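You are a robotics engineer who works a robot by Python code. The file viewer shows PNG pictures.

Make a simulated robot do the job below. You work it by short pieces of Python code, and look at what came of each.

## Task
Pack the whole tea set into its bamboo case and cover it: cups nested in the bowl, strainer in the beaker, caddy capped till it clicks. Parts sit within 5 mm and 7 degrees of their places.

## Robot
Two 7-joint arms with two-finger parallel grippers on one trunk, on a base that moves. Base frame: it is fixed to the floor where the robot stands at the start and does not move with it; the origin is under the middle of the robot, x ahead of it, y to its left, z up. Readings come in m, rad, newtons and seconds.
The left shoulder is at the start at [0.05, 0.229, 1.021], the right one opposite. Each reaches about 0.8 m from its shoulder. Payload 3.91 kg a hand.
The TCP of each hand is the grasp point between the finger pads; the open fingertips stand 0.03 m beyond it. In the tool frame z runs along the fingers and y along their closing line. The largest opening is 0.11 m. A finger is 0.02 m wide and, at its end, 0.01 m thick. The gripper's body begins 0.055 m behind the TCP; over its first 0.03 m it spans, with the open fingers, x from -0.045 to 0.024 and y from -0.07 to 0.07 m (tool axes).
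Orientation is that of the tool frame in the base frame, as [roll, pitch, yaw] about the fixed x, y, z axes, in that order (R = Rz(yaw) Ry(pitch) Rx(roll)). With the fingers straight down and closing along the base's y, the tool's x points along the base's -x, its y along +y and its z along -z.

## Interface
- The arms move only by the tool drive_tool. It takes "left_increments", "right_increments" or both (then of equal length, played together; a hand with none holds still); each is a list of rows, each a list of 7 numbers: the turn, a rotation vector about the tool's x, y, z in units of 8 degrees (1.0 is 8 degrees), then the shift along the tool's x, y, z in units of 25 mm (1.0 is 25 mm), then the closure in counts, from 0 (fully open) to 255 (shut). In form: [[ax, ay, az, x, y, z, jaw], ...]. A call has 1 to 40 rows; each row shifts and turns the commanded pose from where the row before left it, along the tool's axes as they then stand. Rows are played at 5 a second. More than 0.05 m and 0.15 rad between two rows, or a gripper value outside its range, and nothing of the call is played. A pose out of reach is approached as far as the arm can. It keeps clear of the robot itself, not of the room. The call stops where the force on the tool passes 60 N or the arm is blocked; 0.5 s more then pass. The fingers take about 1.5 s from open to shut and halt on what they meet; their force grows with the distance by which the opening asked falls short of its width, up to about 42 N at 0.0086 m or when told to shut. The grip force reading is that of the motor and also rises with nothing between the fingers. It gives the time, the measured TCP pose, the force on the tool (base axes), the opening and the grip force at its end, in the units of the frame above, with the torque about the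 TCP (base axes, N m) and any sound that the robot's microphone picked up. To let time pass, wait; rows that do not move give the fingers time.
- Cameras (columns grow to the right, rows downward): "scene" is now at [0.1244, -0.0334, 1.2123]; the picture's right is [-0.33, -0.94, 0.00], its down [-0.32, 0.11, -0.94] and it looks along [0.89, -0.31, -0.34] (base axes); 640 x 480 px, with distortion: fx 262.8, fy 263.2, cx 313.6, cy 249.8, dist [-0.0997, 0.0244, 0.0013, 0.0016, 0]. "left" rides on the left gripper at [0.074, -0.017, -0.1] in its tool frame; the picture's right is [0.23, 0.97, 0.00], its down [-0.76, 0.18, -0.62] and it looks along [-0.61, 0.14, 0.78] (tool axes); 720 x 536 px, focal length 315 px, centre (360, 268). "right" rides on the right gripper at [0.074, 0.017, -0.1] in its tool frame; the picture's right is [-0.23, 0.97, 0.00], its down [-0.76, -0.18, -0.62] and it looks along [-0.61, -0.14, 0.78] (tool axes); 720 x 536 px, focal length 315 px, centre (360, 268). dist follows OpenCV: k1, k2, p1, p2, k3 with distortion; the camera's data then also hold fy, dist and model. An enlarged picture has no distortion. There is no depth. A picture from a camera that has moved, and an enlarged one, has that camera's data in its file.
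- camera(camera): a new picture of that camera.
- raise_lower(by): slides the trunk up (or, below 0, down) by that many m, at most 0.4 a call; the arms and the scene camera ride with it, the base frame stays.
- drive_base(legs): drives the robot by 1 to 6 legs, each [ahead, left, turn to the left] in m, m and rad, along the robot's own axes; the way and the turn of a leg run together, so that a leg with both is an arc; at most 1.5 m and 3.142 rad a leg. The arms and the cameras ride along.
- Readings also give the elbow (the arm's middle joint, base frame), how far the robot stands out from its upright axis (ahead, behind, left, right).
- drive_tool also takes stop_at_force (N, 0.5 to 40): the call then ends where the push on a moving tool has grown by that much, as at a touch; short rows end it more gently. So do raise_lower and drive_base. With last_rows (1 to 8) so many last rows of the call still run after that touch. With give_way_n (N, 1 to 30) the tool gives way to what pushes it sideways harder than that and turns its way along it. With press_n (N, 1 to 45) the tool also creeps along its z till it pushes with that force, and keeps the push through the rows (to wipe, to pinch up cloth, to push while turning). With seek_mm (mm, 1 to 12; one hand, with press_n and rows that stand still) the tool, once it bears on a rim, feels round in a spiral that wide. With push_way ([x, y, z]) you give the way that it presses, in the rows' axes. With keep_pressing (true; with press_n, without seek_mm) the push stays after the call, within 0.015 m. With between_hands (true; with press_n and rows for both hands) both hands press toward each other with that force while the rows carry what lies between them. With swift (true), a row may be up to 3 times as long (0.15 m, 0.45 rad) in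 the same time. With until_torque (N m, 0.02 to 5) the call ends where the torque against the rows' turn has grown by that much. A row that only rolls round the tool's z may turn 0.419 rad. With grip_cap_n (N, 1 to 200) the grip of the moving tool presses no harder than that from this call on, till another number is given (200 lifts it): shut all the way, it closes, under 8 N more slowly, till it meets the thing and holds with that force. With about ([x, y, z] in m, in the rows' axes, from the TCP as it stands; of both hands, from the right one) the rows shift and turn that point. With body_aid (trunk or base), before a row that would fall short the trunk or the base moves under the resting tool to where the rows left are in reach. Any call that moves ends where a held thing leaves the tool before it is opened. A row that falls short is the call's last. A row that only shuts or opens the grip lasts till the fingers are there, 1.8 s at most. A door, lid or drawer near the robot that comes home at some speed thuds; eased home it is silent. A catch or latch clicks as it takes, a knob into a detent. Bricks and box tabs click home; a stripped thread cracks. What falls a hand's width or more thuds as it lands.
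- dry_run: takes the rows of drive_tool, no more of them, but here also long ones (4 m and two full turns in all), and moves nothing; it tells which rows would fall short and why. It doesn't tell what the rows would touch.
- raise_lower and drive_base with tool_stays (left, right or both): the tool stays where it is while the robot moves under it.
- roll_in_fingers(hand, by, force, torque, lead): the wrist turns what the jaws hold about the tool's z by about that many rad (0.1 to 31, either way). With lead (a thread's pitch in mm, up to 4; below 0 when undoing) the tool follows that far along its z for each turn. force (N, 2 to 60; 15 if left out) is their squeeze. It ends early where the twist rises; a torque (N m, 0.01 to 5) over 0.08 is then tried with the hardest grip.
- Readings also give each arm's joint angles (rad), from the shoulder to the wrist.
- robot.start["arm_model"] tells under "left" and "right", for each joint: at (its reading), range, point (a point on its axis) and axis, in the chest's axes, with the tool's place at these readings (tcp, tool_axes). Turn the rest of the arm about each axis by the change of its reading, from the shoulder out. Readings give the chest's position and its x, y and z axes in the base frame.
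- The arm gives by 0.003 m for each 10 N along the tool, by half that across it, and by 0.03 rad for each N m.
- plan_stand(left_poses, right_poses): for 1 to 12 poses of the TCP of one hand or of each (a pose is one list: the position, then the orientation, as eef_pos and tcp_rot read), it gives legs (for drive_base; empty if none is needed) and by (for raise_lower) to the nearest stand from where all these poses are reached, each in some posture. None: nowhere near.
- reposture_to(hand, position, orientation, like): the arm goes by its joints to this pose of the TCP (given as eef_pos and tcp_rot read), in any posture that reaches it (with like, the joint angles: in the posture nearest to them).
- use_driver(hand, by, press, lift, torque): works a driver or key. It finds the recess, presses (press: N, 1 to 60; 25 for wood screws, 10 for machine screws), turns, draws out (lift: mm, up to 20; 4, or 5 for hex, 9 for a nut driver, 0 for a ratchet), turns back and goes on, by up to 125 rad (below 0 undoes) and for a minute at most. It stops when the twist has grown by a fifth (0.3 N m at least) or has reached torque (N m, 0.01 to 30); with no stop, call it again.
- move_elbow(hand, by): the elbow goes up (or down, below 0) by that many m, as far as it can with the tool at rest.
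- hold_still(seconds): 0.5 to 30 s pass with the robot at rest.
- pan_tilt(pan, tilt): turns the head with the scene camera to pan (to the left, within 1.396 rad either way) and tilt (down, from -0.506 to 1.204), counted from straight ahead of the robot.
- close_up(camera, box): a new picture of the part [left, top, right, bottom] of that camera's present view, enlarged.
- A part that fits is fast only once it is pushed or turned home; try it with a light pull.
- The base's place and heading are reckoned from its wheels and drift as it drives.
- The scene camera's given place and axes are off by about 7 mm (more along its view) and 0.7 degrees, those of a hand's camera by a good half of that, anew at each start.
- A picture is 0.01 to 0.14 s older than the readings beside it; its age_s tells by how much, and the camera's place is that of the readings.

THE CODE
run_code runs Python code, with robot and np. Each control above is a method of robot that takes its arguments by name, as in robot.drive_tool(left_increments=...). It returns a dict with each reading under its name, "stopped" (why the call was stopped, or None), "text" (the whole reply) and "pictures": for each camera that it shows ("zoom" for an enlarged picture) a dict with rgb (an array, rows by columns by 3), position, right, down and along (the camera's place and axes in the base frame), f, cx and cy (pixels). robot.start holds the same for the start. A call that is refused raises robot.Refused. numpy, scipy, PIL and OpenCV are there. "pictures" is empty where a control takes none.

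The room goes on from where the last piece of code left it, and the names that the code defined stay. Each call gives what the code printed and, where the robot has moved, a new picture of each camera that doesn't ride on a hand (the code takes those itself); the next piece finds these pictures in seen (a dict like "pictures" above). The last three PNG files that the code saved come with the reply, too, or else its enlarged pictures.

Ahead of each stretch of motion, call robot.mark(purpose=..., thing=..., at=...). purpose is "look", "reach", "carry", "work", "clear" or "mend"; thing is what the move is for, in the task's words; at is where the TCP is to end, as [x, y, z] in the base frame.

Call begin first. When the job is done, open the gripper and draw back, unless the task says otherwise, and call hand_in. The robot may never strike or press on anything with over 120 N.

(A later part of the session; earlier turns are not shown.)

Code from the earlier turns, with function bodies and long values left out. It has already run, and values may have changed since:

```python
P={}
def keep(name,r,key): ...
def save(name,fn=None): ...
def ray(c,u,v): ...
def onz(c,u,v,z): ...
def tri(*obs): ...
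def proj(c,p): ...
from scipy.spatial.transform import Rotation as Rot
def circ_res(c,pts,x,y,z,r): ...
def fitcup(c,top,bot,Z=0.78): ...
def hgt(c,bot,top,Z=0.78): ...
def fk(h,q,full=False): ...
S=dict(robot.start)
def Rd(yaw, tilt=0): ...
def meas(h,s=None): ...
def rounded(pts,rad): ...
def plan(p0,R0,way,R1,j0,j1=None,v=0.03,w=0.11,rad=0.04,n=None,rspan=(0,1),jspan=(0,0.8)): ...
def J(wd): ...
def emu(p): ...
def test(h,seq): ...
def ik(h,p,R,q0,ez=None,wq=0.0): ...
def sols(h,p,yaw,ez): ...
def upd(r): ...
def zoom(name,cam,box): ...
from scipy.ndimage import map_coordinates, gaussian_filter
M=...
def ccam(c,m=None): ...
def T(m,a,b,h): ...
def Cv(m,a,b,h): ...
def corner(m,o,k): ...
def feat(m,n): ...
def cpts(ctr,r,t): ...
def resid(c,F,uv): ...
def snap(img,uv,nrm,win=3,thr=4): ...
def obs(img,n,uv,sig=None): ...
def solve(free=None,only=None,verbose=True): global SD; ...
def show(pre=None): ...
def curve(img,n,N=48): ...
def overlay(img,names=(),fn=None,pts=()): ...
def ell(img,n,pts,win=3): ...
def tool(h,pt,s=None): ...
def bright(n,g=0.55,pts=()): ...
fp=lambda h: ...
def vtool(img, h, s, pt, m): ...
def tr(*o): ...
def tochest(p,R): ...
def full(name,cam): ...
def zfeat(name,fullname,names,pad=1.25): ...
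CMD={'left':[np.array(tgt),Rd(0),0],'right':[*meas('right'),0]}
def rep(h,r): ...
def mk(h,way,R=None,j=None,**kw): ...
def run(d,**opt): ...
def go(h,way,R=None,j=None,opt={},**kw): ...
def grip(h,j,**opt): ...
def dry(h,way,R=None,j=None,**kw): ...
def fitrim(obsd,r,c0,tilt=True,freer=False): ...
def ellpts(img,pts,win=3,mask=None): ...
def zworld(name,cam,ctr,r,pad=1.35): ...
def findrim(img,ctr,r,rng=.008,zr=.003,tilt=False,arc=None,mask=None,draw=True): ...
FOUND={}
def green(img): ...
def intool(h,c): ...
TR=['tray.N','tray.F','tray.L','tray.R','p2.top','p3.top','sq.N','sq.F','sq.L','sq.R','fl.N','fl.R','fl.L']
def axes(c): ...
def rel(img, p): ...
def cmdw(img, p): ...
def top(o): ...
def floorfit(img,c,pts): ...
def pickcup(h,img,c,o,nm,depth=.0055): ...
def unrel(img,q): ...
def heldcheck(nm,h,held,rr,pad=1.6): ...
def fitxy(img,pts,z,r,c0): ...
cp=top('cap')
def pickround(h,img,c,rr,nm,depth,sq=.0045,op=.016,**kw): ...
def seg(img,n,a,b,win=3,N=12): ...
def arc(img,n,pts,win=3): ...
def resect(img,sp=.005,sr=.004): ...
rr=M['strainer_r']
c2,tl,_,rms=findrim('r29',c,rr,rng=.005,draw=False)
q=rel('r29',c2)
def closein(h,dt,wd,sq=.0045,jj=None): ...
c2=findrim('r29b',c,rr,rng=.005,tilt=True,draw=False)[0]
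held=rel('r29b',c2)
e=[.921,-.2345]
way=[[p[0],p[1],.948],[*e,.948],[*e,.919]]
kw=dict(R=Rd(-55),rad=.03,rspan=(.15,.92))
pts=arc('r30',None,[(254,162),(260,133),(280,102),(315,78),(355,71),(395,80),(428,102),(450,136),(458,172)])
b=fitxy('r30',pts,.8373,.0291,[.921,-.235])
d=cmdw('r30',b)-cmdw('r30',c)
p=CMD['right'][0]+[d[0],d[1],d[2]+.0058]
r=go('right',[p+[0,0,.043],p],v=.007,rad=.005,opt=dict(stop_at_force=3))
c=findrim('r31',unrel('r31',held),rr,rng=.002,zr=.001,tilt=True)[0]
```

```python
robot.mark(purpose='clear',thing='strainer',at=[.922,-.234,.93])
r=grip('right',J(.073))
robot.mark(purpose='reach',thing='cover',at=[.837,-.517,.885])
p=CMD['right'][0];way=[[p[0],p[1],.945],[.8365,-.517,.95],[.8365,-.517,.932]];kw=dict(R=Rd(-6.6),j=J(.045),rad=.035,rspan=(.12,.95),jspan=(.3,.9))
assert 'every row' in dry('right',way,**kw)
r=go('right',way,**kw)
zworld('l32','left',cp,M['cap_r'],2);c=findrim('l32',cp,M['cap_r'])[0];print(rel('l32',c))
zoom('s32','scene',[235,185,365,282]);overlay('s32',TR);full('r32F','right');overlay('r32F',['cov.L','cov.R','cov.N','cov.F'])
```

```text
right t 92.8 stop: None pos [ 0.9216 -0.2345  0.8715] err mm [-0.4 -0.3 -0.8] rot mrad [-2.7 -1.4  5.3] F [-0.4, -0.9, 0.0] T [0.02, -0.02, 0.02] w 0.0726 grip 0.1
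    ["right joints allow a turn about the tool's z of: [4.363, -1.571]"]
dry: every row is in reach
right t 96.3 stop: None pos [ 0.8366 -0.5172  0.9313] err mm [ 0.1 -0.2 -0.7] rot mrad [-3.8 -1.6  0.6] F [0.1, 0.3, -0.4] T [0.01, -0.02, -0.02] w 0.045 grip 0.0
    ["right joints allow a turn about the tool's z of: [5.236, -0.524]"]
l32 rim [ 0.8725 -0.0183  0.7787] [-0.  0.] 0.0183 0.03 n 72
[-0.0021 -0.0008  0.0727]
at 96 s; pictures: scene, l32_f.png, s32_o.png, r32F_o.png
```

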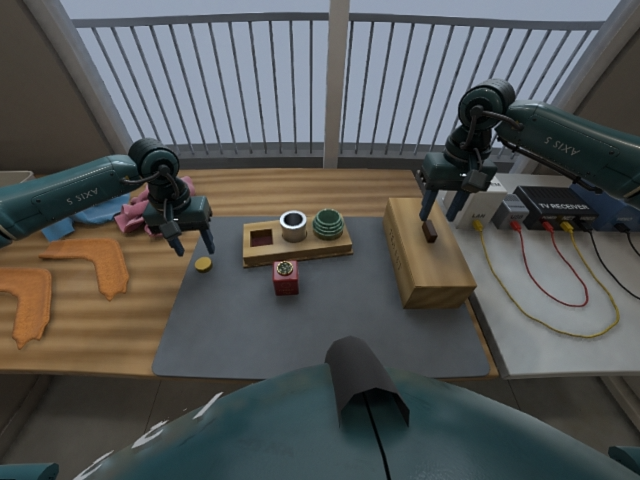

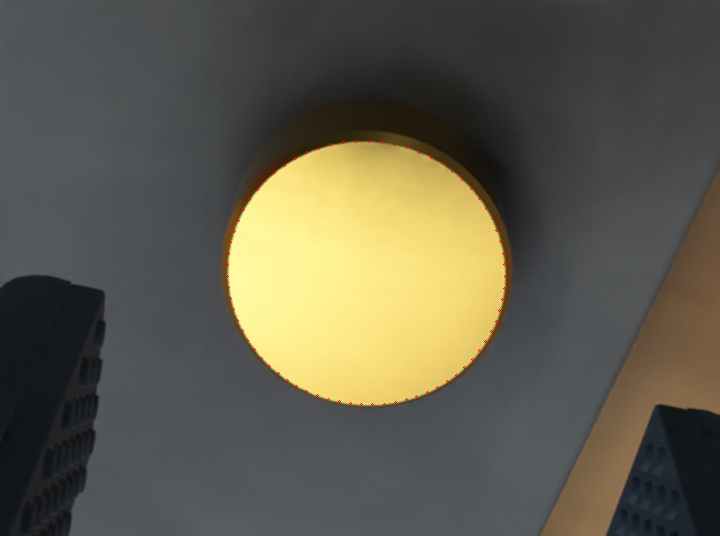

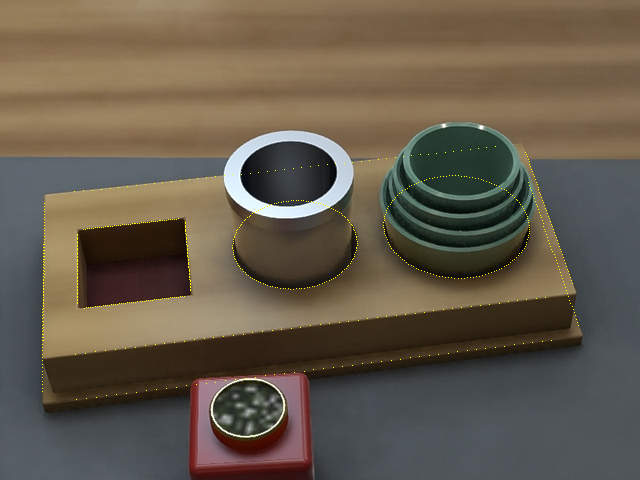

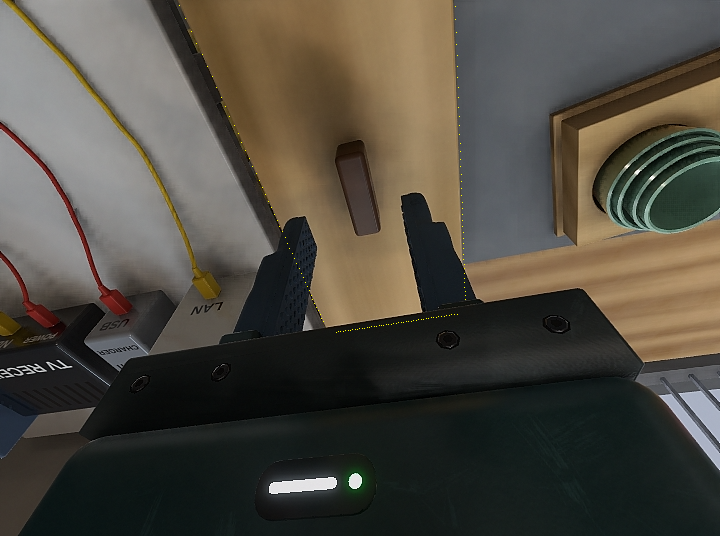

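```python
rc=.0181;c=fitrim({'l32':FOUND['l32']},rc,c,False)[0];print(c,cmdw('l32',c))
robot.mark(purpose='reach',thing='caddy cap',at=[.872,-.019,.801])
p=.6*cmdw('l32',c)+.4*(c-[.0015,0,0]);p[2]=.8015
r=go('left',[p],j=J(.052),v=.015);assert not r['stopped']
zworld('l33','left',c,rc,2);c2,tl,_,rms=findrim('l33',c,rc,rng=.005);q=rel('l33',c2);print('before closing',q)
zoom('s33','scene',[150,215,257,295]);save('s33')
```

```text
[ 0.8719 -0.0184  0.7802] [ 0.872  -0.0198  0.7788]
left t 97.8 stop: None pos [ 0.8686 -0.0177  0.8042] err mm [-2.8  1.5  2.7] rot mrad [ 1.6 -0.  -0.4] F [0.0, 0.1, -0.5] T [-0.02, 0.0, -0.01] w 0.0537 grip 0.2
    ["left joints allow a turn about the tool's z of: [0.698, -5.585]"]
l33 rim [ 0.8722 -0.0171  0.7808] [-0.  0.] 0.0181 0.04 n 72
before closing [-0.0014  0.0007  0.0223]
at 98 s; pictures: scene, l33_f.png, s33.png
```

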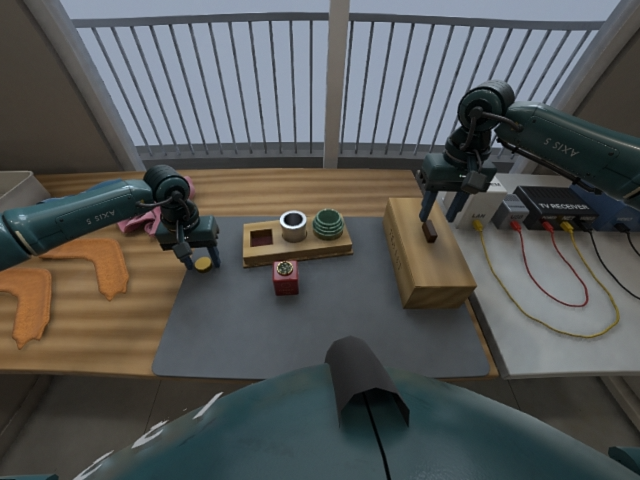

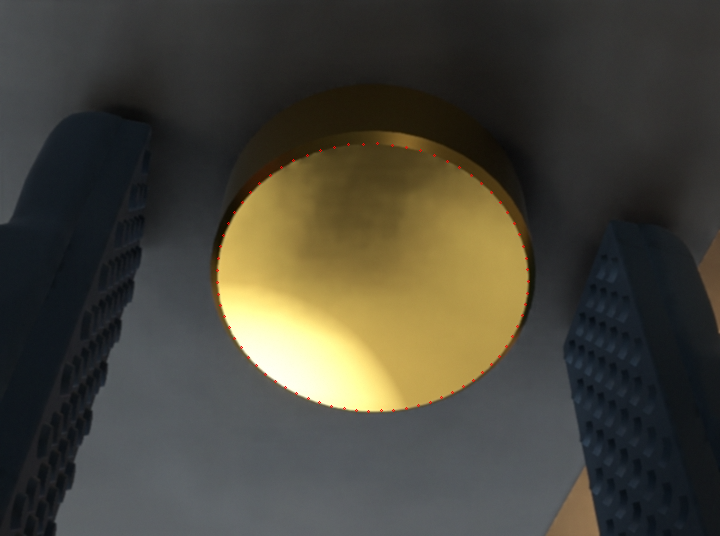

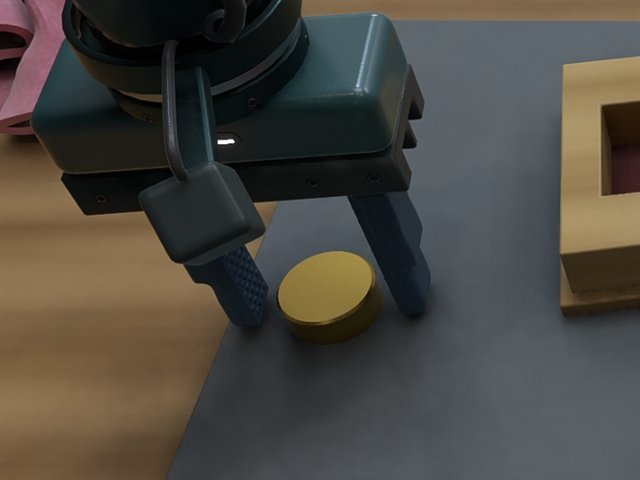

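```python
r=closein('left',[-.0015,.0005,.002],.038,jj=J(.028))
zworld('l33b','left',c,rc,2);c2=findrim('l33b',c,rc,rng=.005,tilt=True,draw=False)[0];held=rel('l33b',c2);print('held',held)
assert S['left_grasp_force']>15
nk=top('neck');robot.mark(purpose='carry',thing='caddy cap',at=[.799,-.2096,.866])
p=CMD['left'][0];e=nk[:2]+[-.0005,0];way=[[p[0],p[1],.875],[e[0]+.02,e[1]+.055,.91],[*e,.91],[*e,.893]]
assert 'every row' in dry('left',way)
r=go('left',way,rad=.04)
zworld('l34','left',tool('left',held),rc,2);c=findrim('l34',unrel('l34',held),rc,rng=.002,zr=.001,tilt=True,draw=False)[0];print(rel('l34',c))
zworld('l34b','left',nk,.03,1.5);overlay('l34b',['neck.top']);zoom('s34','scene',[230,220,337,300]);overlay('s34',['neck.top']);save('r24c')
```

```text
left t 99.0 stop: None pos [ 0.8709 -0.0162  0.8002] err mm [-2.   2.5  0.7] rot mrad [1.6 0.  1.6] F [-0.4, 0.8, -0.2] T [0.01, 0.02, 0.01] w 0.037 grip 37.2
    ["left joints allow a turn about the tool's z of: [0.698, -5.585]"]
l33b rim [ 0.873  -0.0182  0.7807] [-0.   0.3] 0.0181 0.03 n 70
held [0.0007 0.0002 0.0196]
dry: every row is in reach
left t 101.8 stop: None pos [ 0.7969 -0.2112  0.895 ] err mm [-1.8 -1.6  2. ] rot mrad [1.6 0.  1.6] F [0.6, -0.1, -0.8] T [0.0, -0.01, -0.01] w 0.037 grip 36.7
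    ["left joints allow a turn about the tool's z of: [1.222, -4.712]"]
l34 rim [ 0.7987 -0.2117  0.8759] [-0.1  0.3] 0.0181 0.03 n 72
[0.0007 0.0002 0.0196]
at 102 s; pictures: scene, l34b_o.png, s34_o.png, r24c.png
```

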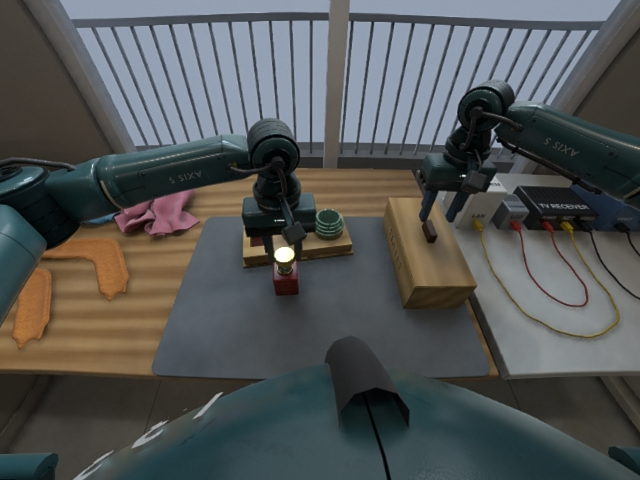

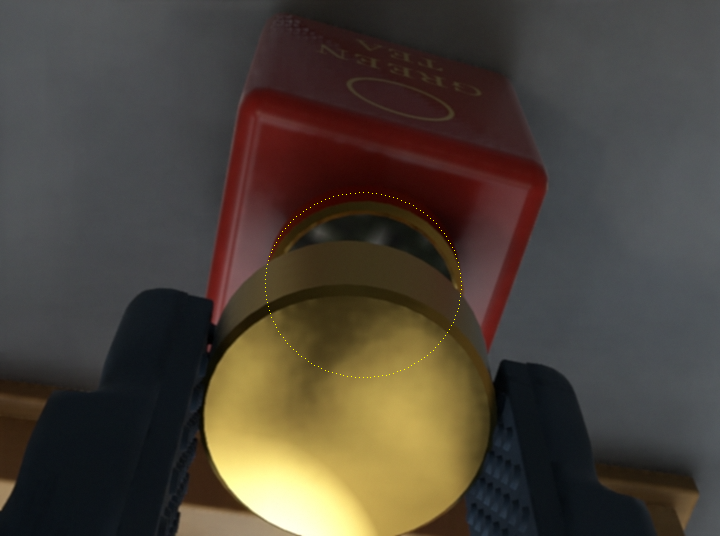

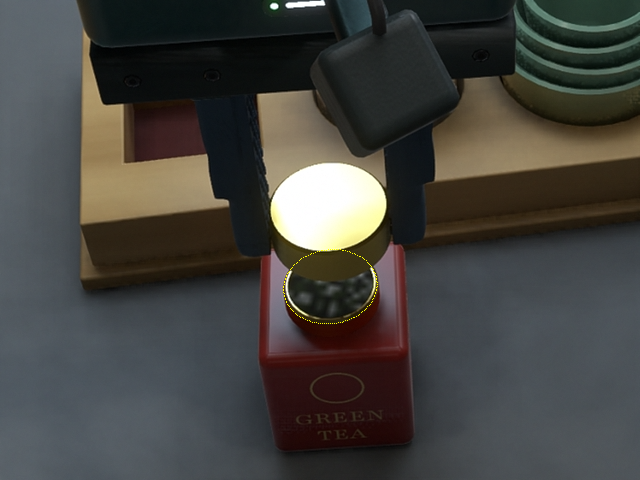

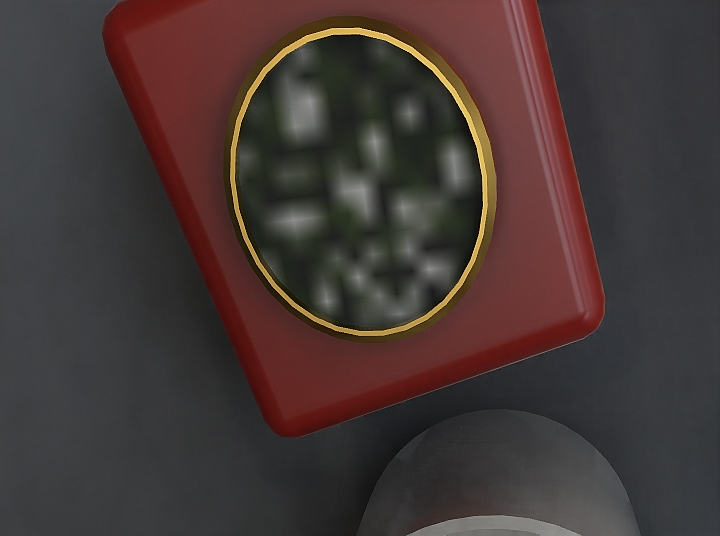

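```python
o=ellpts('r24c',[(223,165),(497,190),(350,15),(372,343),(260,57),(455,70),(458,305),(265,295)])
print(fitrim({'r24c':o},.0156,nk,False),fitrim({'r24c':o},.016,nk,False))
pts=arc('l34b',None,[(274,257),(290,232),(325,208),(365,201),(405,209),(440,236),(458,268),(462,290)])
print(fitrim({'l34b':pts},.0156,nk,False))
b=fitxy('l34b',pts,.8312,.0156,nk);d=cmdw('l34',b)-cmdw('l34',c);print(d)
cc=ccam('l34b')
for a_,b_ in [((237,112),(208,290)),((545,195),(490,345)),((262,89),(530,160))]:
    u,v=onz(cc,*a_,.8215),onz(cc,*b_,.8215);print(u,v,np.degrees(np.arctan2(*(v-u)[1::-1])))
cc=ccam('r24c')
for a_,b_ in [((106,45),(265,420)),((300,436),(590,336)),((538,5),(604,295))]:
    u,v=onz(cc,*a_,.8205),onz(cc,*b_,.8205);print(u,v,np.degrees(np.arctan2(*(v-u)[1::-1])))
findrim('s34',c,rc,zr=0,rng=.005,draw=False);fitxy('s34',FOUND['s34'],c[2],rc,c)
```

```text
(array([ 0.7961, -0.2106,  0.8351]), array([-0.,  0.]), np.float64(0.0156), 0.04) (array([ 0.7956, -0.2108,  0.8313]), array([-0.,  0.]), np.float64(0.016), 0.04)
(array([ 0.7998, -0.2092,  0.8331]), array([0., 0.]), np.float64(0.0156), 0.1)
fitxy [ 0.8004 -0.209 ] 0.27
[ 0.0017  0.0027 -0.0447]
[ 0.7796 -0.2336  0.8215] [ 0.8094 -0.2343  0.8215] -1.4216055777286256
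[ 0.7815 -0.1835  0.8215] [ 0.8089 -0.1847  0.8215] -2.4288318332287244
[ 0.7755 -0.2304  0.8215] [ 0.7767 -0.1876  0.8215] 88.33601559823747
[ 0.7717 -0.1881  0.8205] [ 0.77   -0.2314  0.8205] -92.28873513202754
[ 0.7737 -0.235   0.8205] [ 0.8166 -0.2365  0.8205] -2.0393486443211377
[ 0.821  -0.2016  0.8205] [ 0.8198 -0.2324  0.8205] -92.1263162745903
s34 rim [ 0.7978 -0.2123  0.8746] [0. 0.] 0.0181 0.06 n 72
fitxy [ 0.7967 -0.2124] 0.19
at 102 s; pictures: none, as the robot has not moved
```

```python
p=CMD['left'][0]+[.0021,.0027,-.0265]
r=go('left',[p],v=.01)
zworld('l35','left',tool('left',held),rc,2);c=findrim('l35',unrel('l35',held),rc,rng=.002,zr=.001,tilt=True,draw=False)[0];print(rel('l35',c))
zworld('l35b','left',nk,.03,1.5);save('l35b');zoom('s35','scene',[230,220,337,300]);overlay('s35',['neck.top'])
findrim('s35',c,rc,zr=0,rng=.005,draw=False);fitxy('s35',FOUND['s35'],c[2],rc,c)
```

```text
left t 102.9 stop: None pos [ 0.7999 -0.2067  0.8684] err mm [-0.9  0.2  1.9] rot mrad [1.6 2.  1.6] F [1.3, 0.1, -0.1] T [0.0, 0.04, -0.01] w 0.037 grip 36.5
    ["left joints allow a turn about the tool's z of: [1.222, -4.887]"]
l35 rim [ 0.8009 -0.2061  0.8487] [0.3 0.1] 0.0181 0.04 n 72
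[0.0006 0.0002 0.0197]
s35 rim [ 0.7991 -0.2076  0.85  ] [ 0. -0.] 0.0181 0.31 n 70
fitxy [ 0.8002 -0.2075] 1.53
at 103 s; pictures: scene, l35b.png, s35_o.png
```

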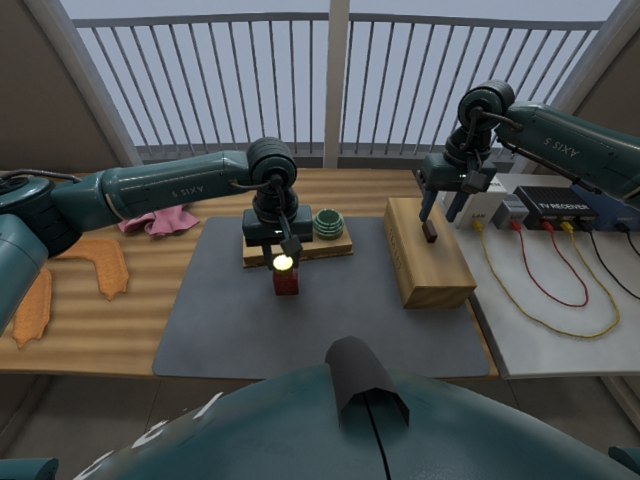

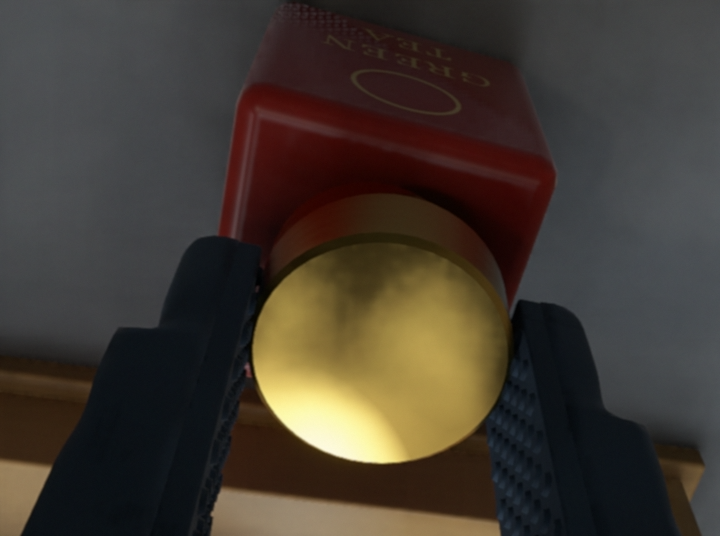

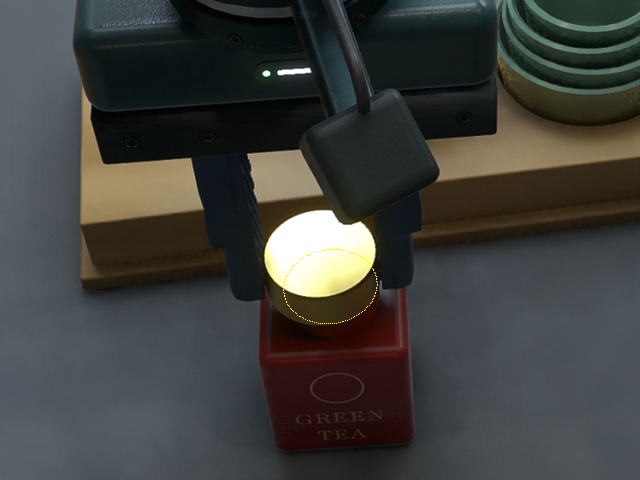

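```python
def line(img,a,b,win=3,N=10):
    a,b=np.array(a,float),np.array(b,float);d=(b-a)/np.linalg.norm(b-a);uv=a+np.linspace(.05,.95,N)[:,None]*(b-a)
    return snap(img,uv,np.tile([-d[1],d[0]],(N,1)),win,thr=1.5)
Rk=Rot.from_euler('z',-2,degrees=True)
def cad(img,E):
    v=[Rk.inv().apply([onz(ccam(img),*p,.8212) for p in line(img,*e)]).mean(0) for e in E]
    print('width',v[1][1]-v[0][1]);return Rk.apply([v[2][0],(v[0][1]+v[1][1])/2,0])
k34=cad('l34b',[((237,112),(208,290)),((545,195),(490,345)),((262,89),(530,160))])
k35=cad('l35b',[((237,108),(219,232)),((553,190),(513,305)),((262,84),(540,155))])
nk35=np.array([.8007,-.209,0])+k35-k34;print(k34,k35,nk35,nk35-c)
```

```text
width 0.049802201022863674
width 0.04950016907092153
[ 0.7759 -0.2083  0.    ] [ 0.7754 -0.2076  0.    ] [ 0.8002 -0.2083  0.    ] [-0.0006 -0.0021 -0.8487]
at 103 s; pictures: none, as the robot has not moved
```

```python
p=CMD['left'][0]+[-.0004,-.0017,-.0015]
r=go('left',[p],n=2)
zworld('l36','left',tool('left',held),rc,2);c=findrim('l36',unrel('l36',held),rc,rng=.002,zr=.001,tilt=True,draw=False)[0]
zworld('l36b','left',nk,.03,1.5);save('l36b')
E35=[[onz(ccam('l35b'),*p,.8212) for p in e] for e in [((237,108),(219,232)),((553,190),(513,305)),((262,84),(540,155))]]
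def redness(img):
    a=gaussian_filter(P[img]['rgb'].astype(float),(.8,.8,0));g=a[...,0]-a[...,1]
    cc=dict(P[img]);cc['rgb']=np.repeat(np.clip(g*3+40,0,255).astype(np.uint8)[...,None],3,2);P[img+'r']=cc;return img+'r'
def cad2(img):
    im=redness(img);v=[]
    for e in E35:
        uv=proj(ccam(img),np.array(e));v.append(np.median(Rk.inv().apply([onz(ccam(img),*p,.8212) for p in line(im,*uv,win=14)]),0))
    print('width',v[1][1]-v[0][1]);return Rk.apply([v[2][0],(v[0][1]+v[1][1])/2,0])
k35r=cad2('l35b');n36=nk35+cad2('l36b')-k35r;print(k35r,n36-c)
zoom('s36','scene',[230,220,337,300]);overlay('s36',['neck.top'])
```

```text
left t 103.6 stop: None pos [ 0.7999 -0.2075  0.8669] err mm [-0.5  1.1  1.9] rot mrad [1.6 0.  1.6] F [0.0, 0.1, 0.2] T [-0.02, 0.01, -0.01] w 0.037 grip 36.5
    ["left joints allow a turn about the tool's z of: [1.222, -4.887]"]
l36 rim [ 0.8003 -0.2075  0.8472] [0.2 0.1] 0.0181 0.03 n 71
width 0.04958596171086638
width 0.049698542931139594
[ 0.7756 -0.2077  0.    ] [-0.001  -0.0013 -0.8472]
at 104 s; pictures: scene, l36b.png, s36_o.png
```

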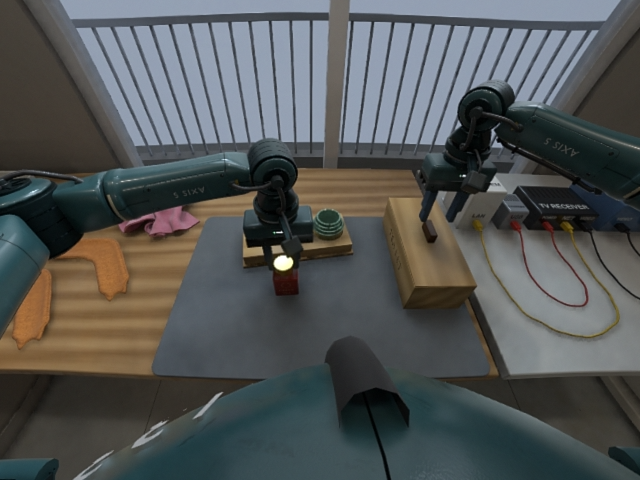

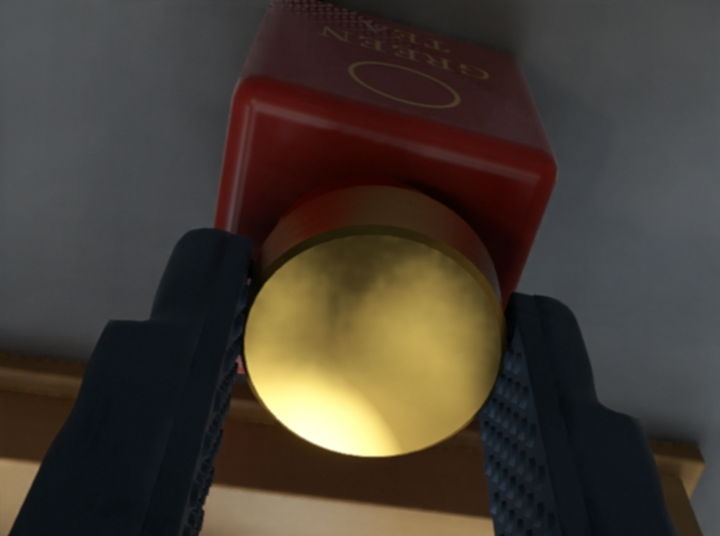

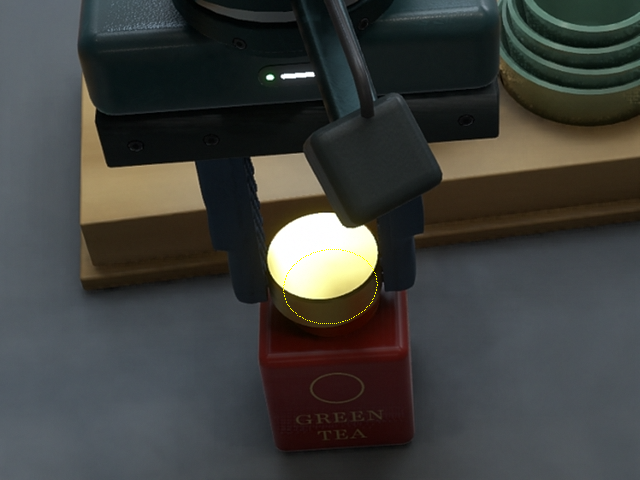

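```python
p=CMD['left'][0]+[-.0008,-.0013,-.0005]
r=go('left',[p,p+[0,0,-.012]],v=.002,rad=.001,opt=dict(stop_at_force=5))
def capstate(nm):
    zworld(nm,'left',tool('left',held),rc,2);c=findrim(nm,unrel(nm,held),rc,rng=.002,zr=.002,tilt=True,draw=False)[0];print('in hand',rel(nm,c))
    zworld(nm+'b','left',nk,.03,1.5);save(nm+'b');print('offset',(nk35+cad2(nm+'b')-k35r-c)[:2]);zoom('s'+nm,'scene',[230,220,337,300]);save('s'+nm);return c
c=capstate('l37')
```

```text
left t 105.7 stop: stopped in row 8 (left hand): the force on the tool changed by as much as was asked; the commanded pose now lies on the row's line, as far along as the tool got pos [ 0.799  -0.2082  0.859 ] err mm [-0.6  1.7  6.5] rot mrad [1.6 0.  1.6] F [0.8, -0.7, 0.5] T [0.05, 0.0, 0.0] w 0.037 grip 36.5
    ["left joints allow a turn about the tool's z of: [1.222, -4.887]", "stopped in row 8 (left hand): the force on the tool changed by as much as was asked; the commanded pose now lies on the row's line, as far along as the tool got"]
l37 rim [ 0.8016 -0.2088  0.8408] [ 0.1 -0. ] 0.0181 0.03 n 71
in hand [0.0006 0.0002 0.0198]
width 0.05004047912792492
offset [0.0004 0.0003]
at 106 s; pictures: scene, l37b.png, sl37.png
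```

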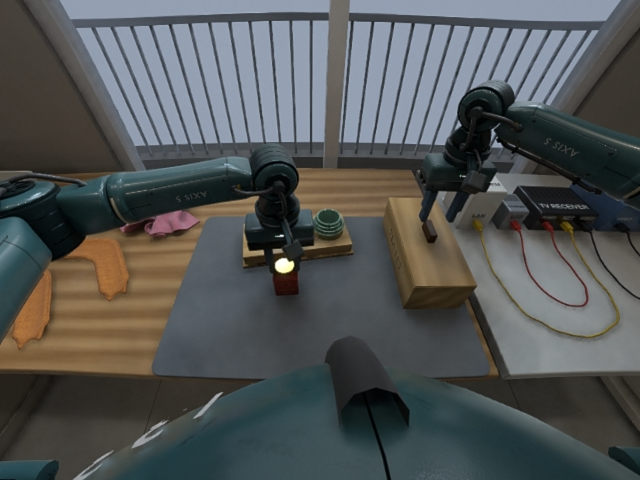

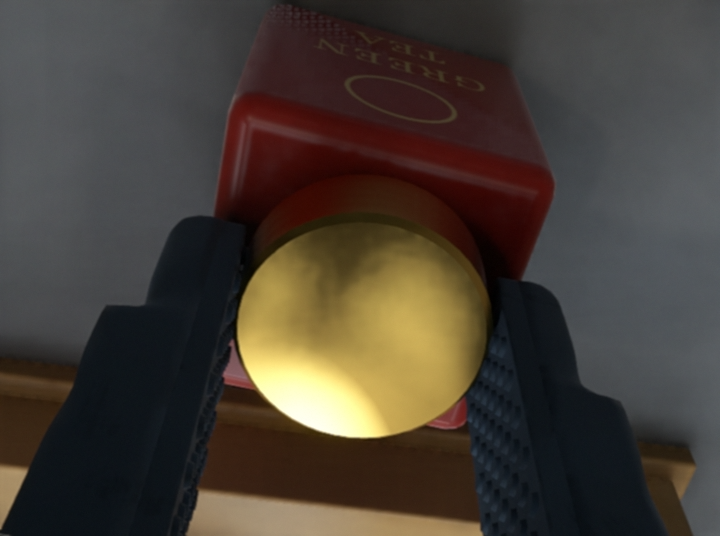

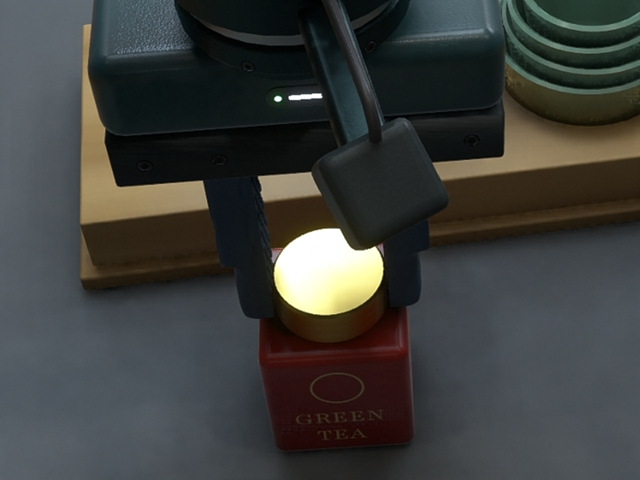

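```python
robot.mark(purpose='work',thing='caddy cap',at=[.799,-.2085,.855])
r=go('left',[CMD['left'][0]+[0,0,-.012]],v=.002,opt=dict(stop_at_force=25))
c=capstate('l38')
```

```text
left t 107.5 stop: None pos [ 0.7992 -0.2092  0.8589] err mm [ 0.2 -1.  11.9] rot mrad [-1.6 -5.  -0.6] F [0.3, 2.1, 21.9] T [0.09, 0.11, -0.02] w 0.037 grip 36.4
    ["left joints allow a turn about the tool's z of: [1.222, -4.887]", 'heard: snap']
l38 rim [ 0.7994 -0.21    0.8389] [-0.1  0. ] 0.0181 0.03 n 72
in hand [0.0007 0.0002 0.0196]
width 0.04979036686674648
offset [-0.0002  0.0003]
at 108 s; pictures: scene, l38b.png, sl38.png
```

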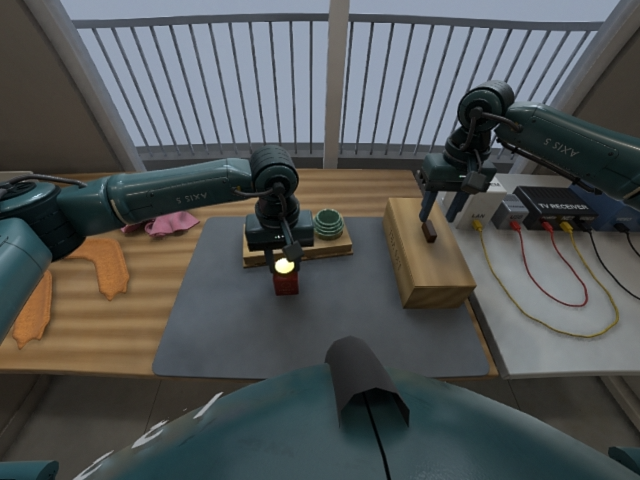

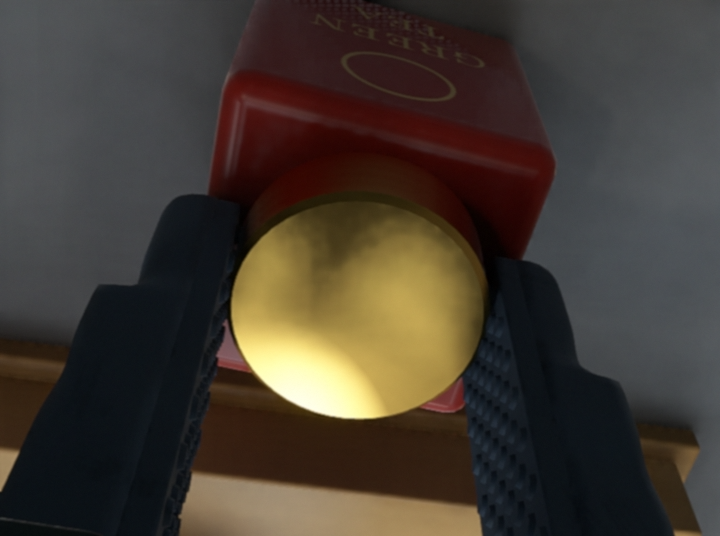

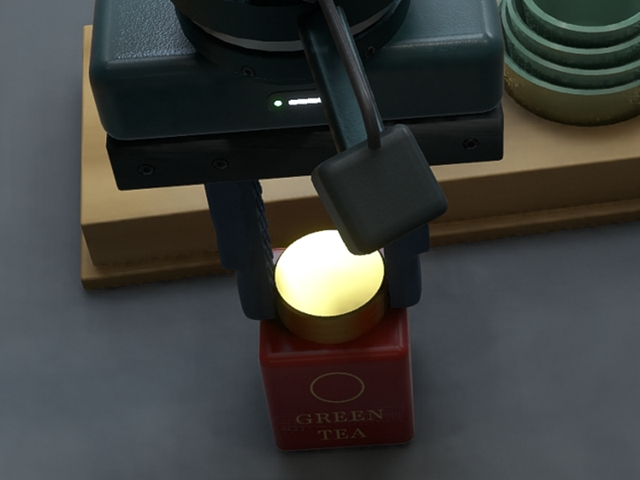

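```python
robot.mark(purpose='work',thing='caddy cap',at=[.799,-.2085,.868])
r=go('left',[CMD['left'][0]+[0,0,.021]],v=.006)
zworld('l39','left',tool('left',held),rc,3);c=findrim('l39',unrel('l39',held),rc,rng=.002,zr=.002,tilt=True)[0];zoom('s39','scene',[230,220,337,300]);save('s39')
```

```text
left t 108.8 stop: None pos [ 0.7993 -0.2094  0.8686] err mm [ 0.3 -1.2  0.6] rot mrad [ 1.6 -0.  -0.6] F [-1.2, 0.4, -0.9] T [-0.01, -0.02, 0.0] w 0.037 grip 36.7
    ["left joints allow a turn about the tool's z of: [1.222, -4.887]"]
l39 rim [ 0.8002 -0.209   0.8484] [0.2 0.1] 0.0181 0.04 n 72
at 109 s; pictures: scene, l39_f.png, s39.png
```

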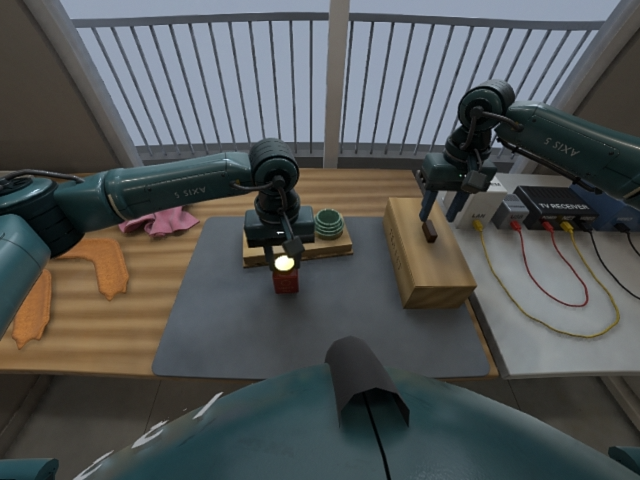

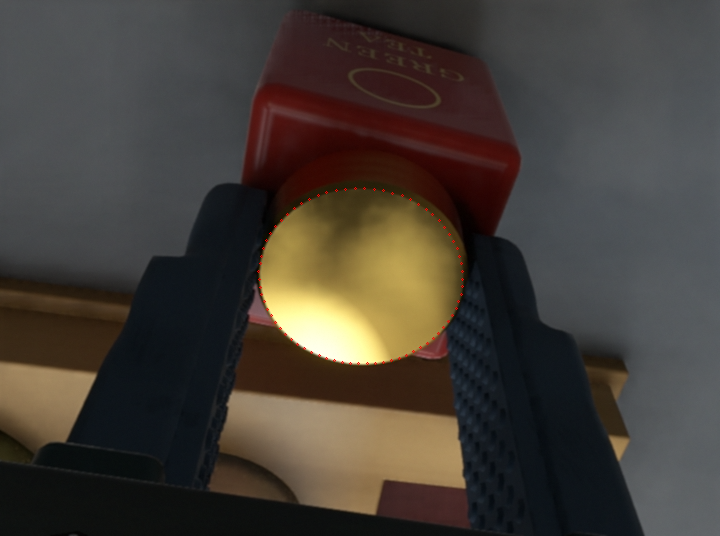

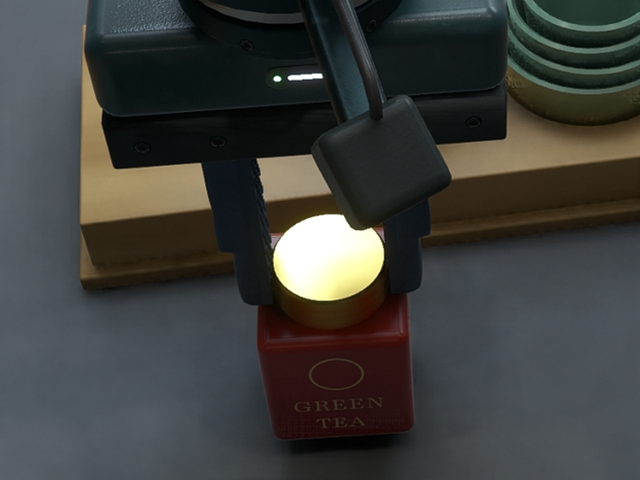

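```python
p1=T(M,0,M['p1'],0);print(p1)
robot.mark(purpose='carry',thing='caddy',at=[float(p1[0]),float(p1[1]),.866])
p=CMD['left'][0];e=p1[:2]+[-.0015,-.0003];way=[[p[0],p[1],.918],[*e,.918],[*e,.899]];kw=dict(R=Rd(5.1),rad=.022,v=.02)
assert 'every row' in dry('left',way,**kw)
r=go('left',way,**kw)
zworld('l40','left',tool('left',held),rc,2);c=findrim('l40',unrel('l40',held),rc,rng=.002,zr=.002,tilt=True,draw=False)[0]
zworld('l40b','left',p1+[0,0,.033],.05,1.5);overlay('l40b',TR);overlay('l40F',TR);zoom('s40','scene',[205,185,312,265]);overlay('s40',TR)
```

```text
[ 0.9187 -0.156   0.7674]
dry: every row is in reach
left t 111.6 stop: None pos [ 0.9175 -0.1569  0.8988] err mm [ 0.3 -0.6 -0.2] rot mrad [-3.7  0.7 -4.4] F [-0.8, 1.1, -1.1] T [-0.02, 0.02, 0.03] w 0.037 grip 36.7
    ["left joints allow a turn about the tool's z of: [0.873, -5.061]"]
l40 rim [ 0.9177 -0.1557  0.8785] [-0.2  0.8] 0.0181 0.03 n 72
at 112 s; pictures: scene, l40b_o.png, l40F_o.png, s40_o.png
```

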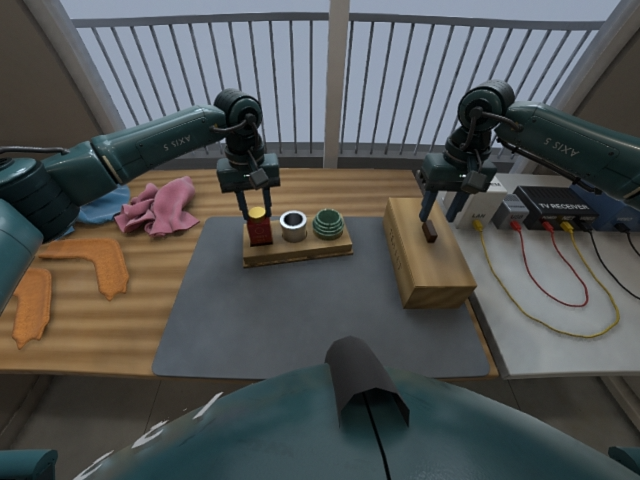

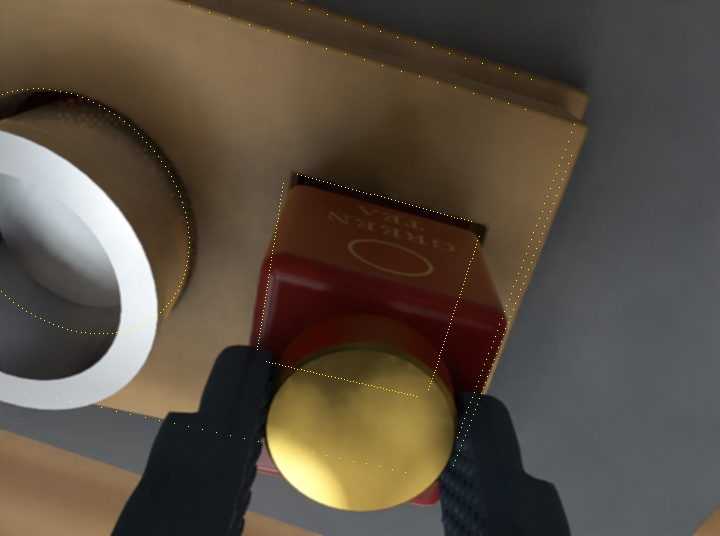

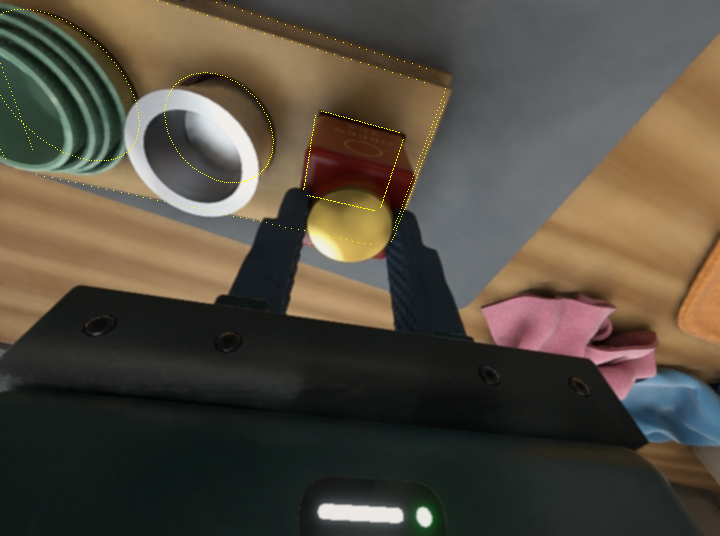

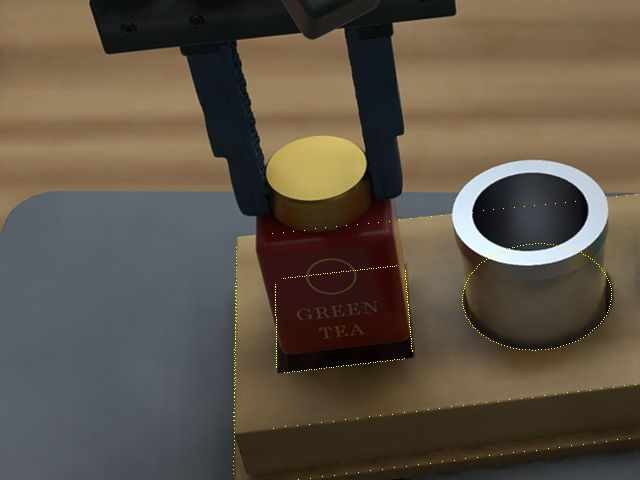

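```python
zworld('l40c','left',p1+[-.02,0,.033],.03,1.2);bright('l40c',.7)
seg('l40b','sq.N',(292,171),(487,225));seg('l40b','tray.L',(588,126),(510,322));seg('l40b','tray.N',(172,0),(588,126));obs('l40b','sq.NR',(292,171));obs('l40b','sq.NL',(488,225));seg('l40b','tray.F',(100,405),(160,419))
arc('l40b','p2.top',[(10,94),(45,89),(85,97),(130,122),(170,168),(194,230),(190,280)])
resect('l40b',.002,.003);overlay('l40b')
c=fitrim({'l40':FOUND['l40']},rc,c)[0]
def intray(p): return Rot.from_euler('z',-M['ta']).apply(np.array(p)-[M['tx'],M['ty'],M['Z']])
zf=c[2]-.0716+.001
print('cap',intray(c)-[0,M['p1'],0])
print('foot front',intray([onz(ccam('l40b'),*p,zf) for p in line('l40b',(300,184),(470,230))])-[0,M['p1'],0])
print('foot sides',intray([onz(ccam('l40b'),*p,zf+.003) for p in [(288,192),(479,240)]])-[0,M['p1'],0])
print('scene',intray([onz(ccam('s40'),*p,zf) for p in line('s40',(290,354),(402,342),N=4)])-[0,M['p1'],0],intray([onz(ccam('s40'),*p,zf+.003) for p in [(280,347),(409,336)]])-[0,M['p1'],0])
```

```text
worst [(1.0, 'l40b', 'p2.top'), (0.9, 'l40b', 'sq.N'), (0.8, 'l40b', 'tray.N'), (0.3, 'l40b', 'tray.L'), (0.3, 'l40b', 'sq.NR'), (0.3, 'l40b', 'sq.NL')]
['-1.5(0.6)', '0.1(0.5)', '-0.8(0.3)', '-0.5(2.7)', '-0.5(2.5)', '-1.6(1.6)']
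cap [-0.0009 -0.0012  0.1119]
foot front [[-0.0261 -0.0215  0.0413]
 [-0.0261 -0.0172  0.0413]
 [-0.026  -0.0129  0.0413]
 [-0.0261 -0.0086  0.0413]
 [-0.0261 -0.0042  0.0413]
 [-0.026   0.0002  0.0413]
 [-0.0261  0.0047  0.0413]
 [-0.026   0.0092  0.0413]
 [-0.026   0.0137  0.0413]
 [-0.0261  0.0183  0.0413]]
foot sides [[-0.0241 -0.026   0.0443]
 [-0.025   0.023   0.0443]]
scene [[-0.0251  0.0176  0.0413]
 [-0.0251  0.0047  0.0413]
 [-0.025  -0.0083  0.0413]
 [-0.025  -0.0213  0.0413]] [[-0.0236  0.023   0.0443]
 [-0.0256 -0.0265  0.0443]]
at 112 s; pictures: l40c_b.png, l40b_o.png
```

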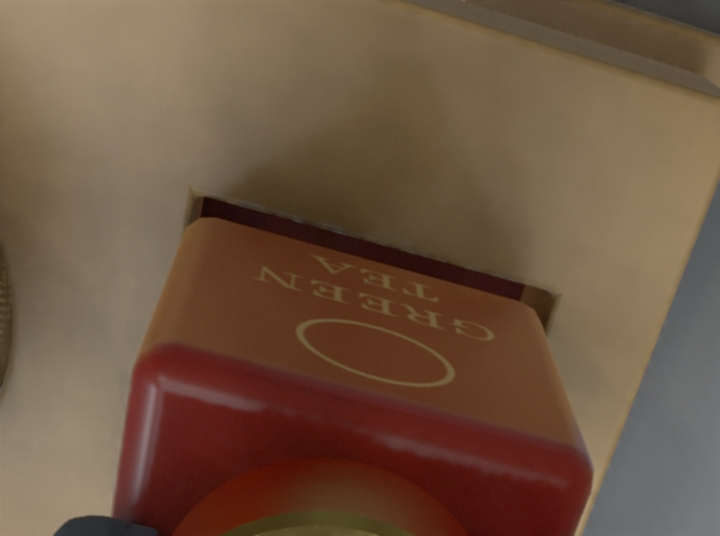

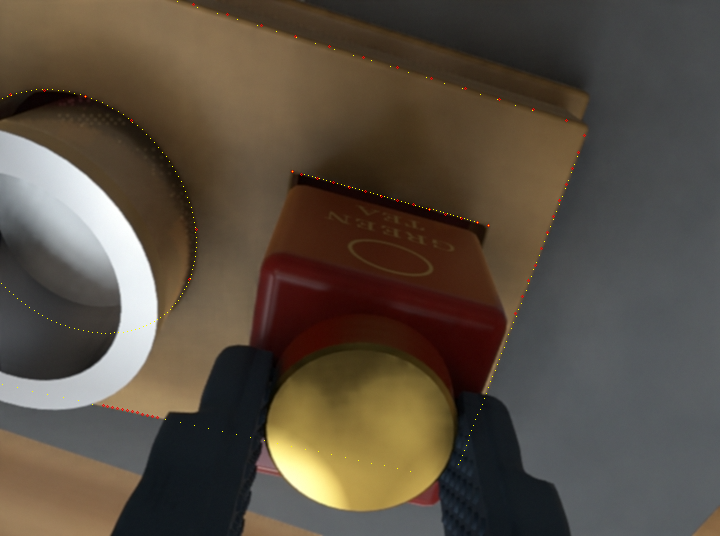

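```python
p=CMD['left'][0]+[.0012,.0014,-.003]
r=go('left',[p,p+[0,0,-.0305]],v=.006,rad=.002,opt=dict(stop_at_force=3.5))
zworld('l41','left',tool('left',held),rc,3);c=findrim('l41',unrel('l41',held),rc,rng=.002,zr=.002,tilt=True)[0];zoom('s41','scene',[205,185,312,265]);overlay('s41',TR)
```

```text
left t 113.7 stop: None pos [ 0.9165 -0.156   0.8676] err mm [-1.9 -1.1  2.1] rot mrad [-1.5 -1.1 -2.4] F [-0.4, 1.2, 1.0] T [0.01, -0.02, 0.04] w 0.037 grip 36.6
    ["left joints allow a turn about the tool's z of: [0.873, -5.236]"]
l41 rim [ 0.9186 -0.1571  0.8477] [-0.3  1.1] 0.0181 0.05 n 72
at 114 s; pictures: scene, l41_f.png, s41_o.png
```

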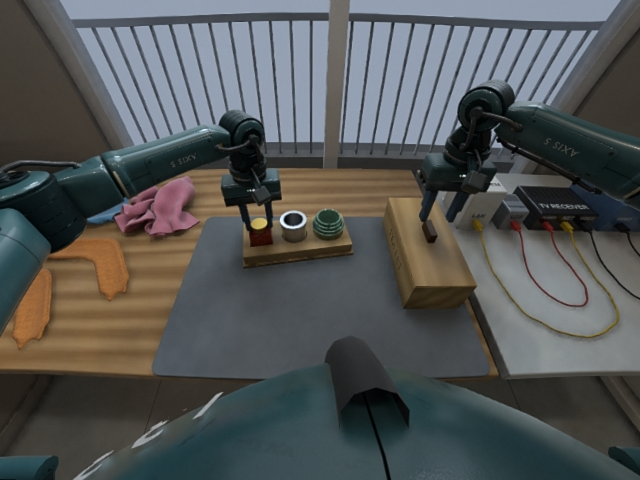

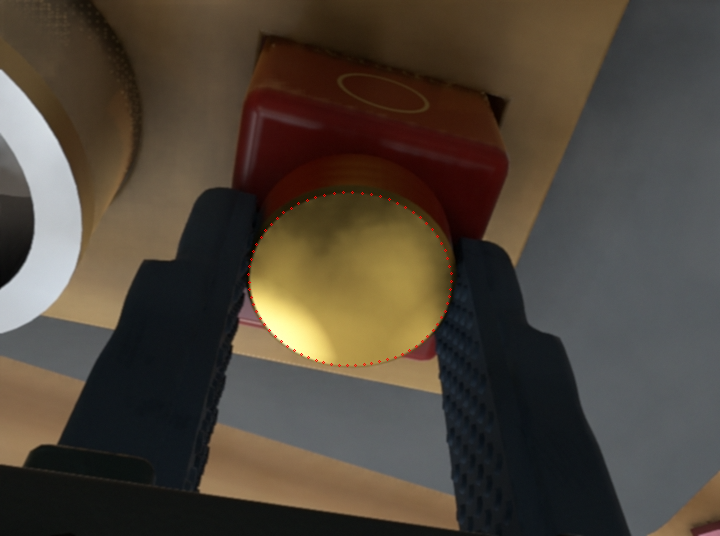

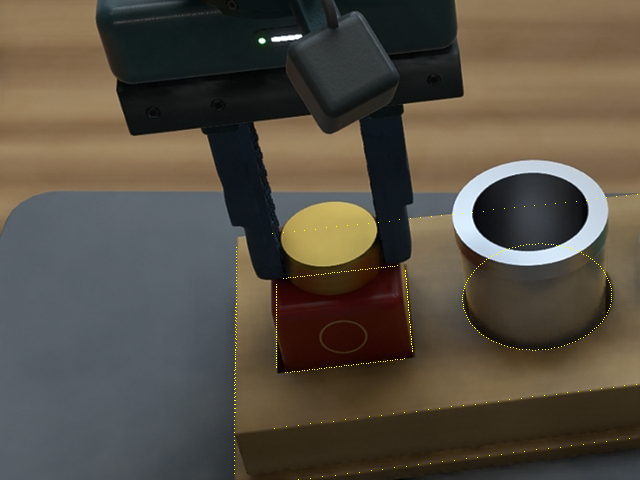

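```python
robot.mark(purpose='clear',thing='caddy',at=[.89,.06,.92])
r=grip('left',J(.05))
p=CMD['left'][0];way=[[p[0],p[1],.92],[.89,.06,.92]];kw=dict(R=Rd(-12),rad=.03,rspan=(.2,1))
assert 'every row' in dry('left',way,**kw)
r=go('left',way,**kw)
zoom('s42','scene',[235,185,365,282]);overlay('s42',TR);full('l42F','left');overlay('l42F',TR)
zworld('r42','right',[.838,-.517,.875],.03,1.5);save('r42')
```

```text
left t 114.3 stop: None pos [ 0.9178 -0.156   0.8661] err mm [-0.6 -1.1  0.6] rot mrad [-2.4 -2.2  5.6] F [0.2, -0.1, 0.0] T [0.01, 0.01, -0.02] w 0.0501 grip 0.0
    ["left joints allow a turn about the tool's z of: [0.873, -5.236]"]
dry: every row is in reach
left t 116.9 stop: None pos [0.8896 0.0603 0.9207] err mm [-0.4  0.3  0.7] rot mrad [-5.9 -0.8  3.8] F [-0.1, 0.4, -1.3] T [0.0, 0.01, 0.0] w 0.0501 grip 0.0
    ["left joints allow a turn about the tool's z of: [0.175, -5.585]"]
at 117 s; pictures: scene, s42_o.png, l42F_o.png, r42.png
```

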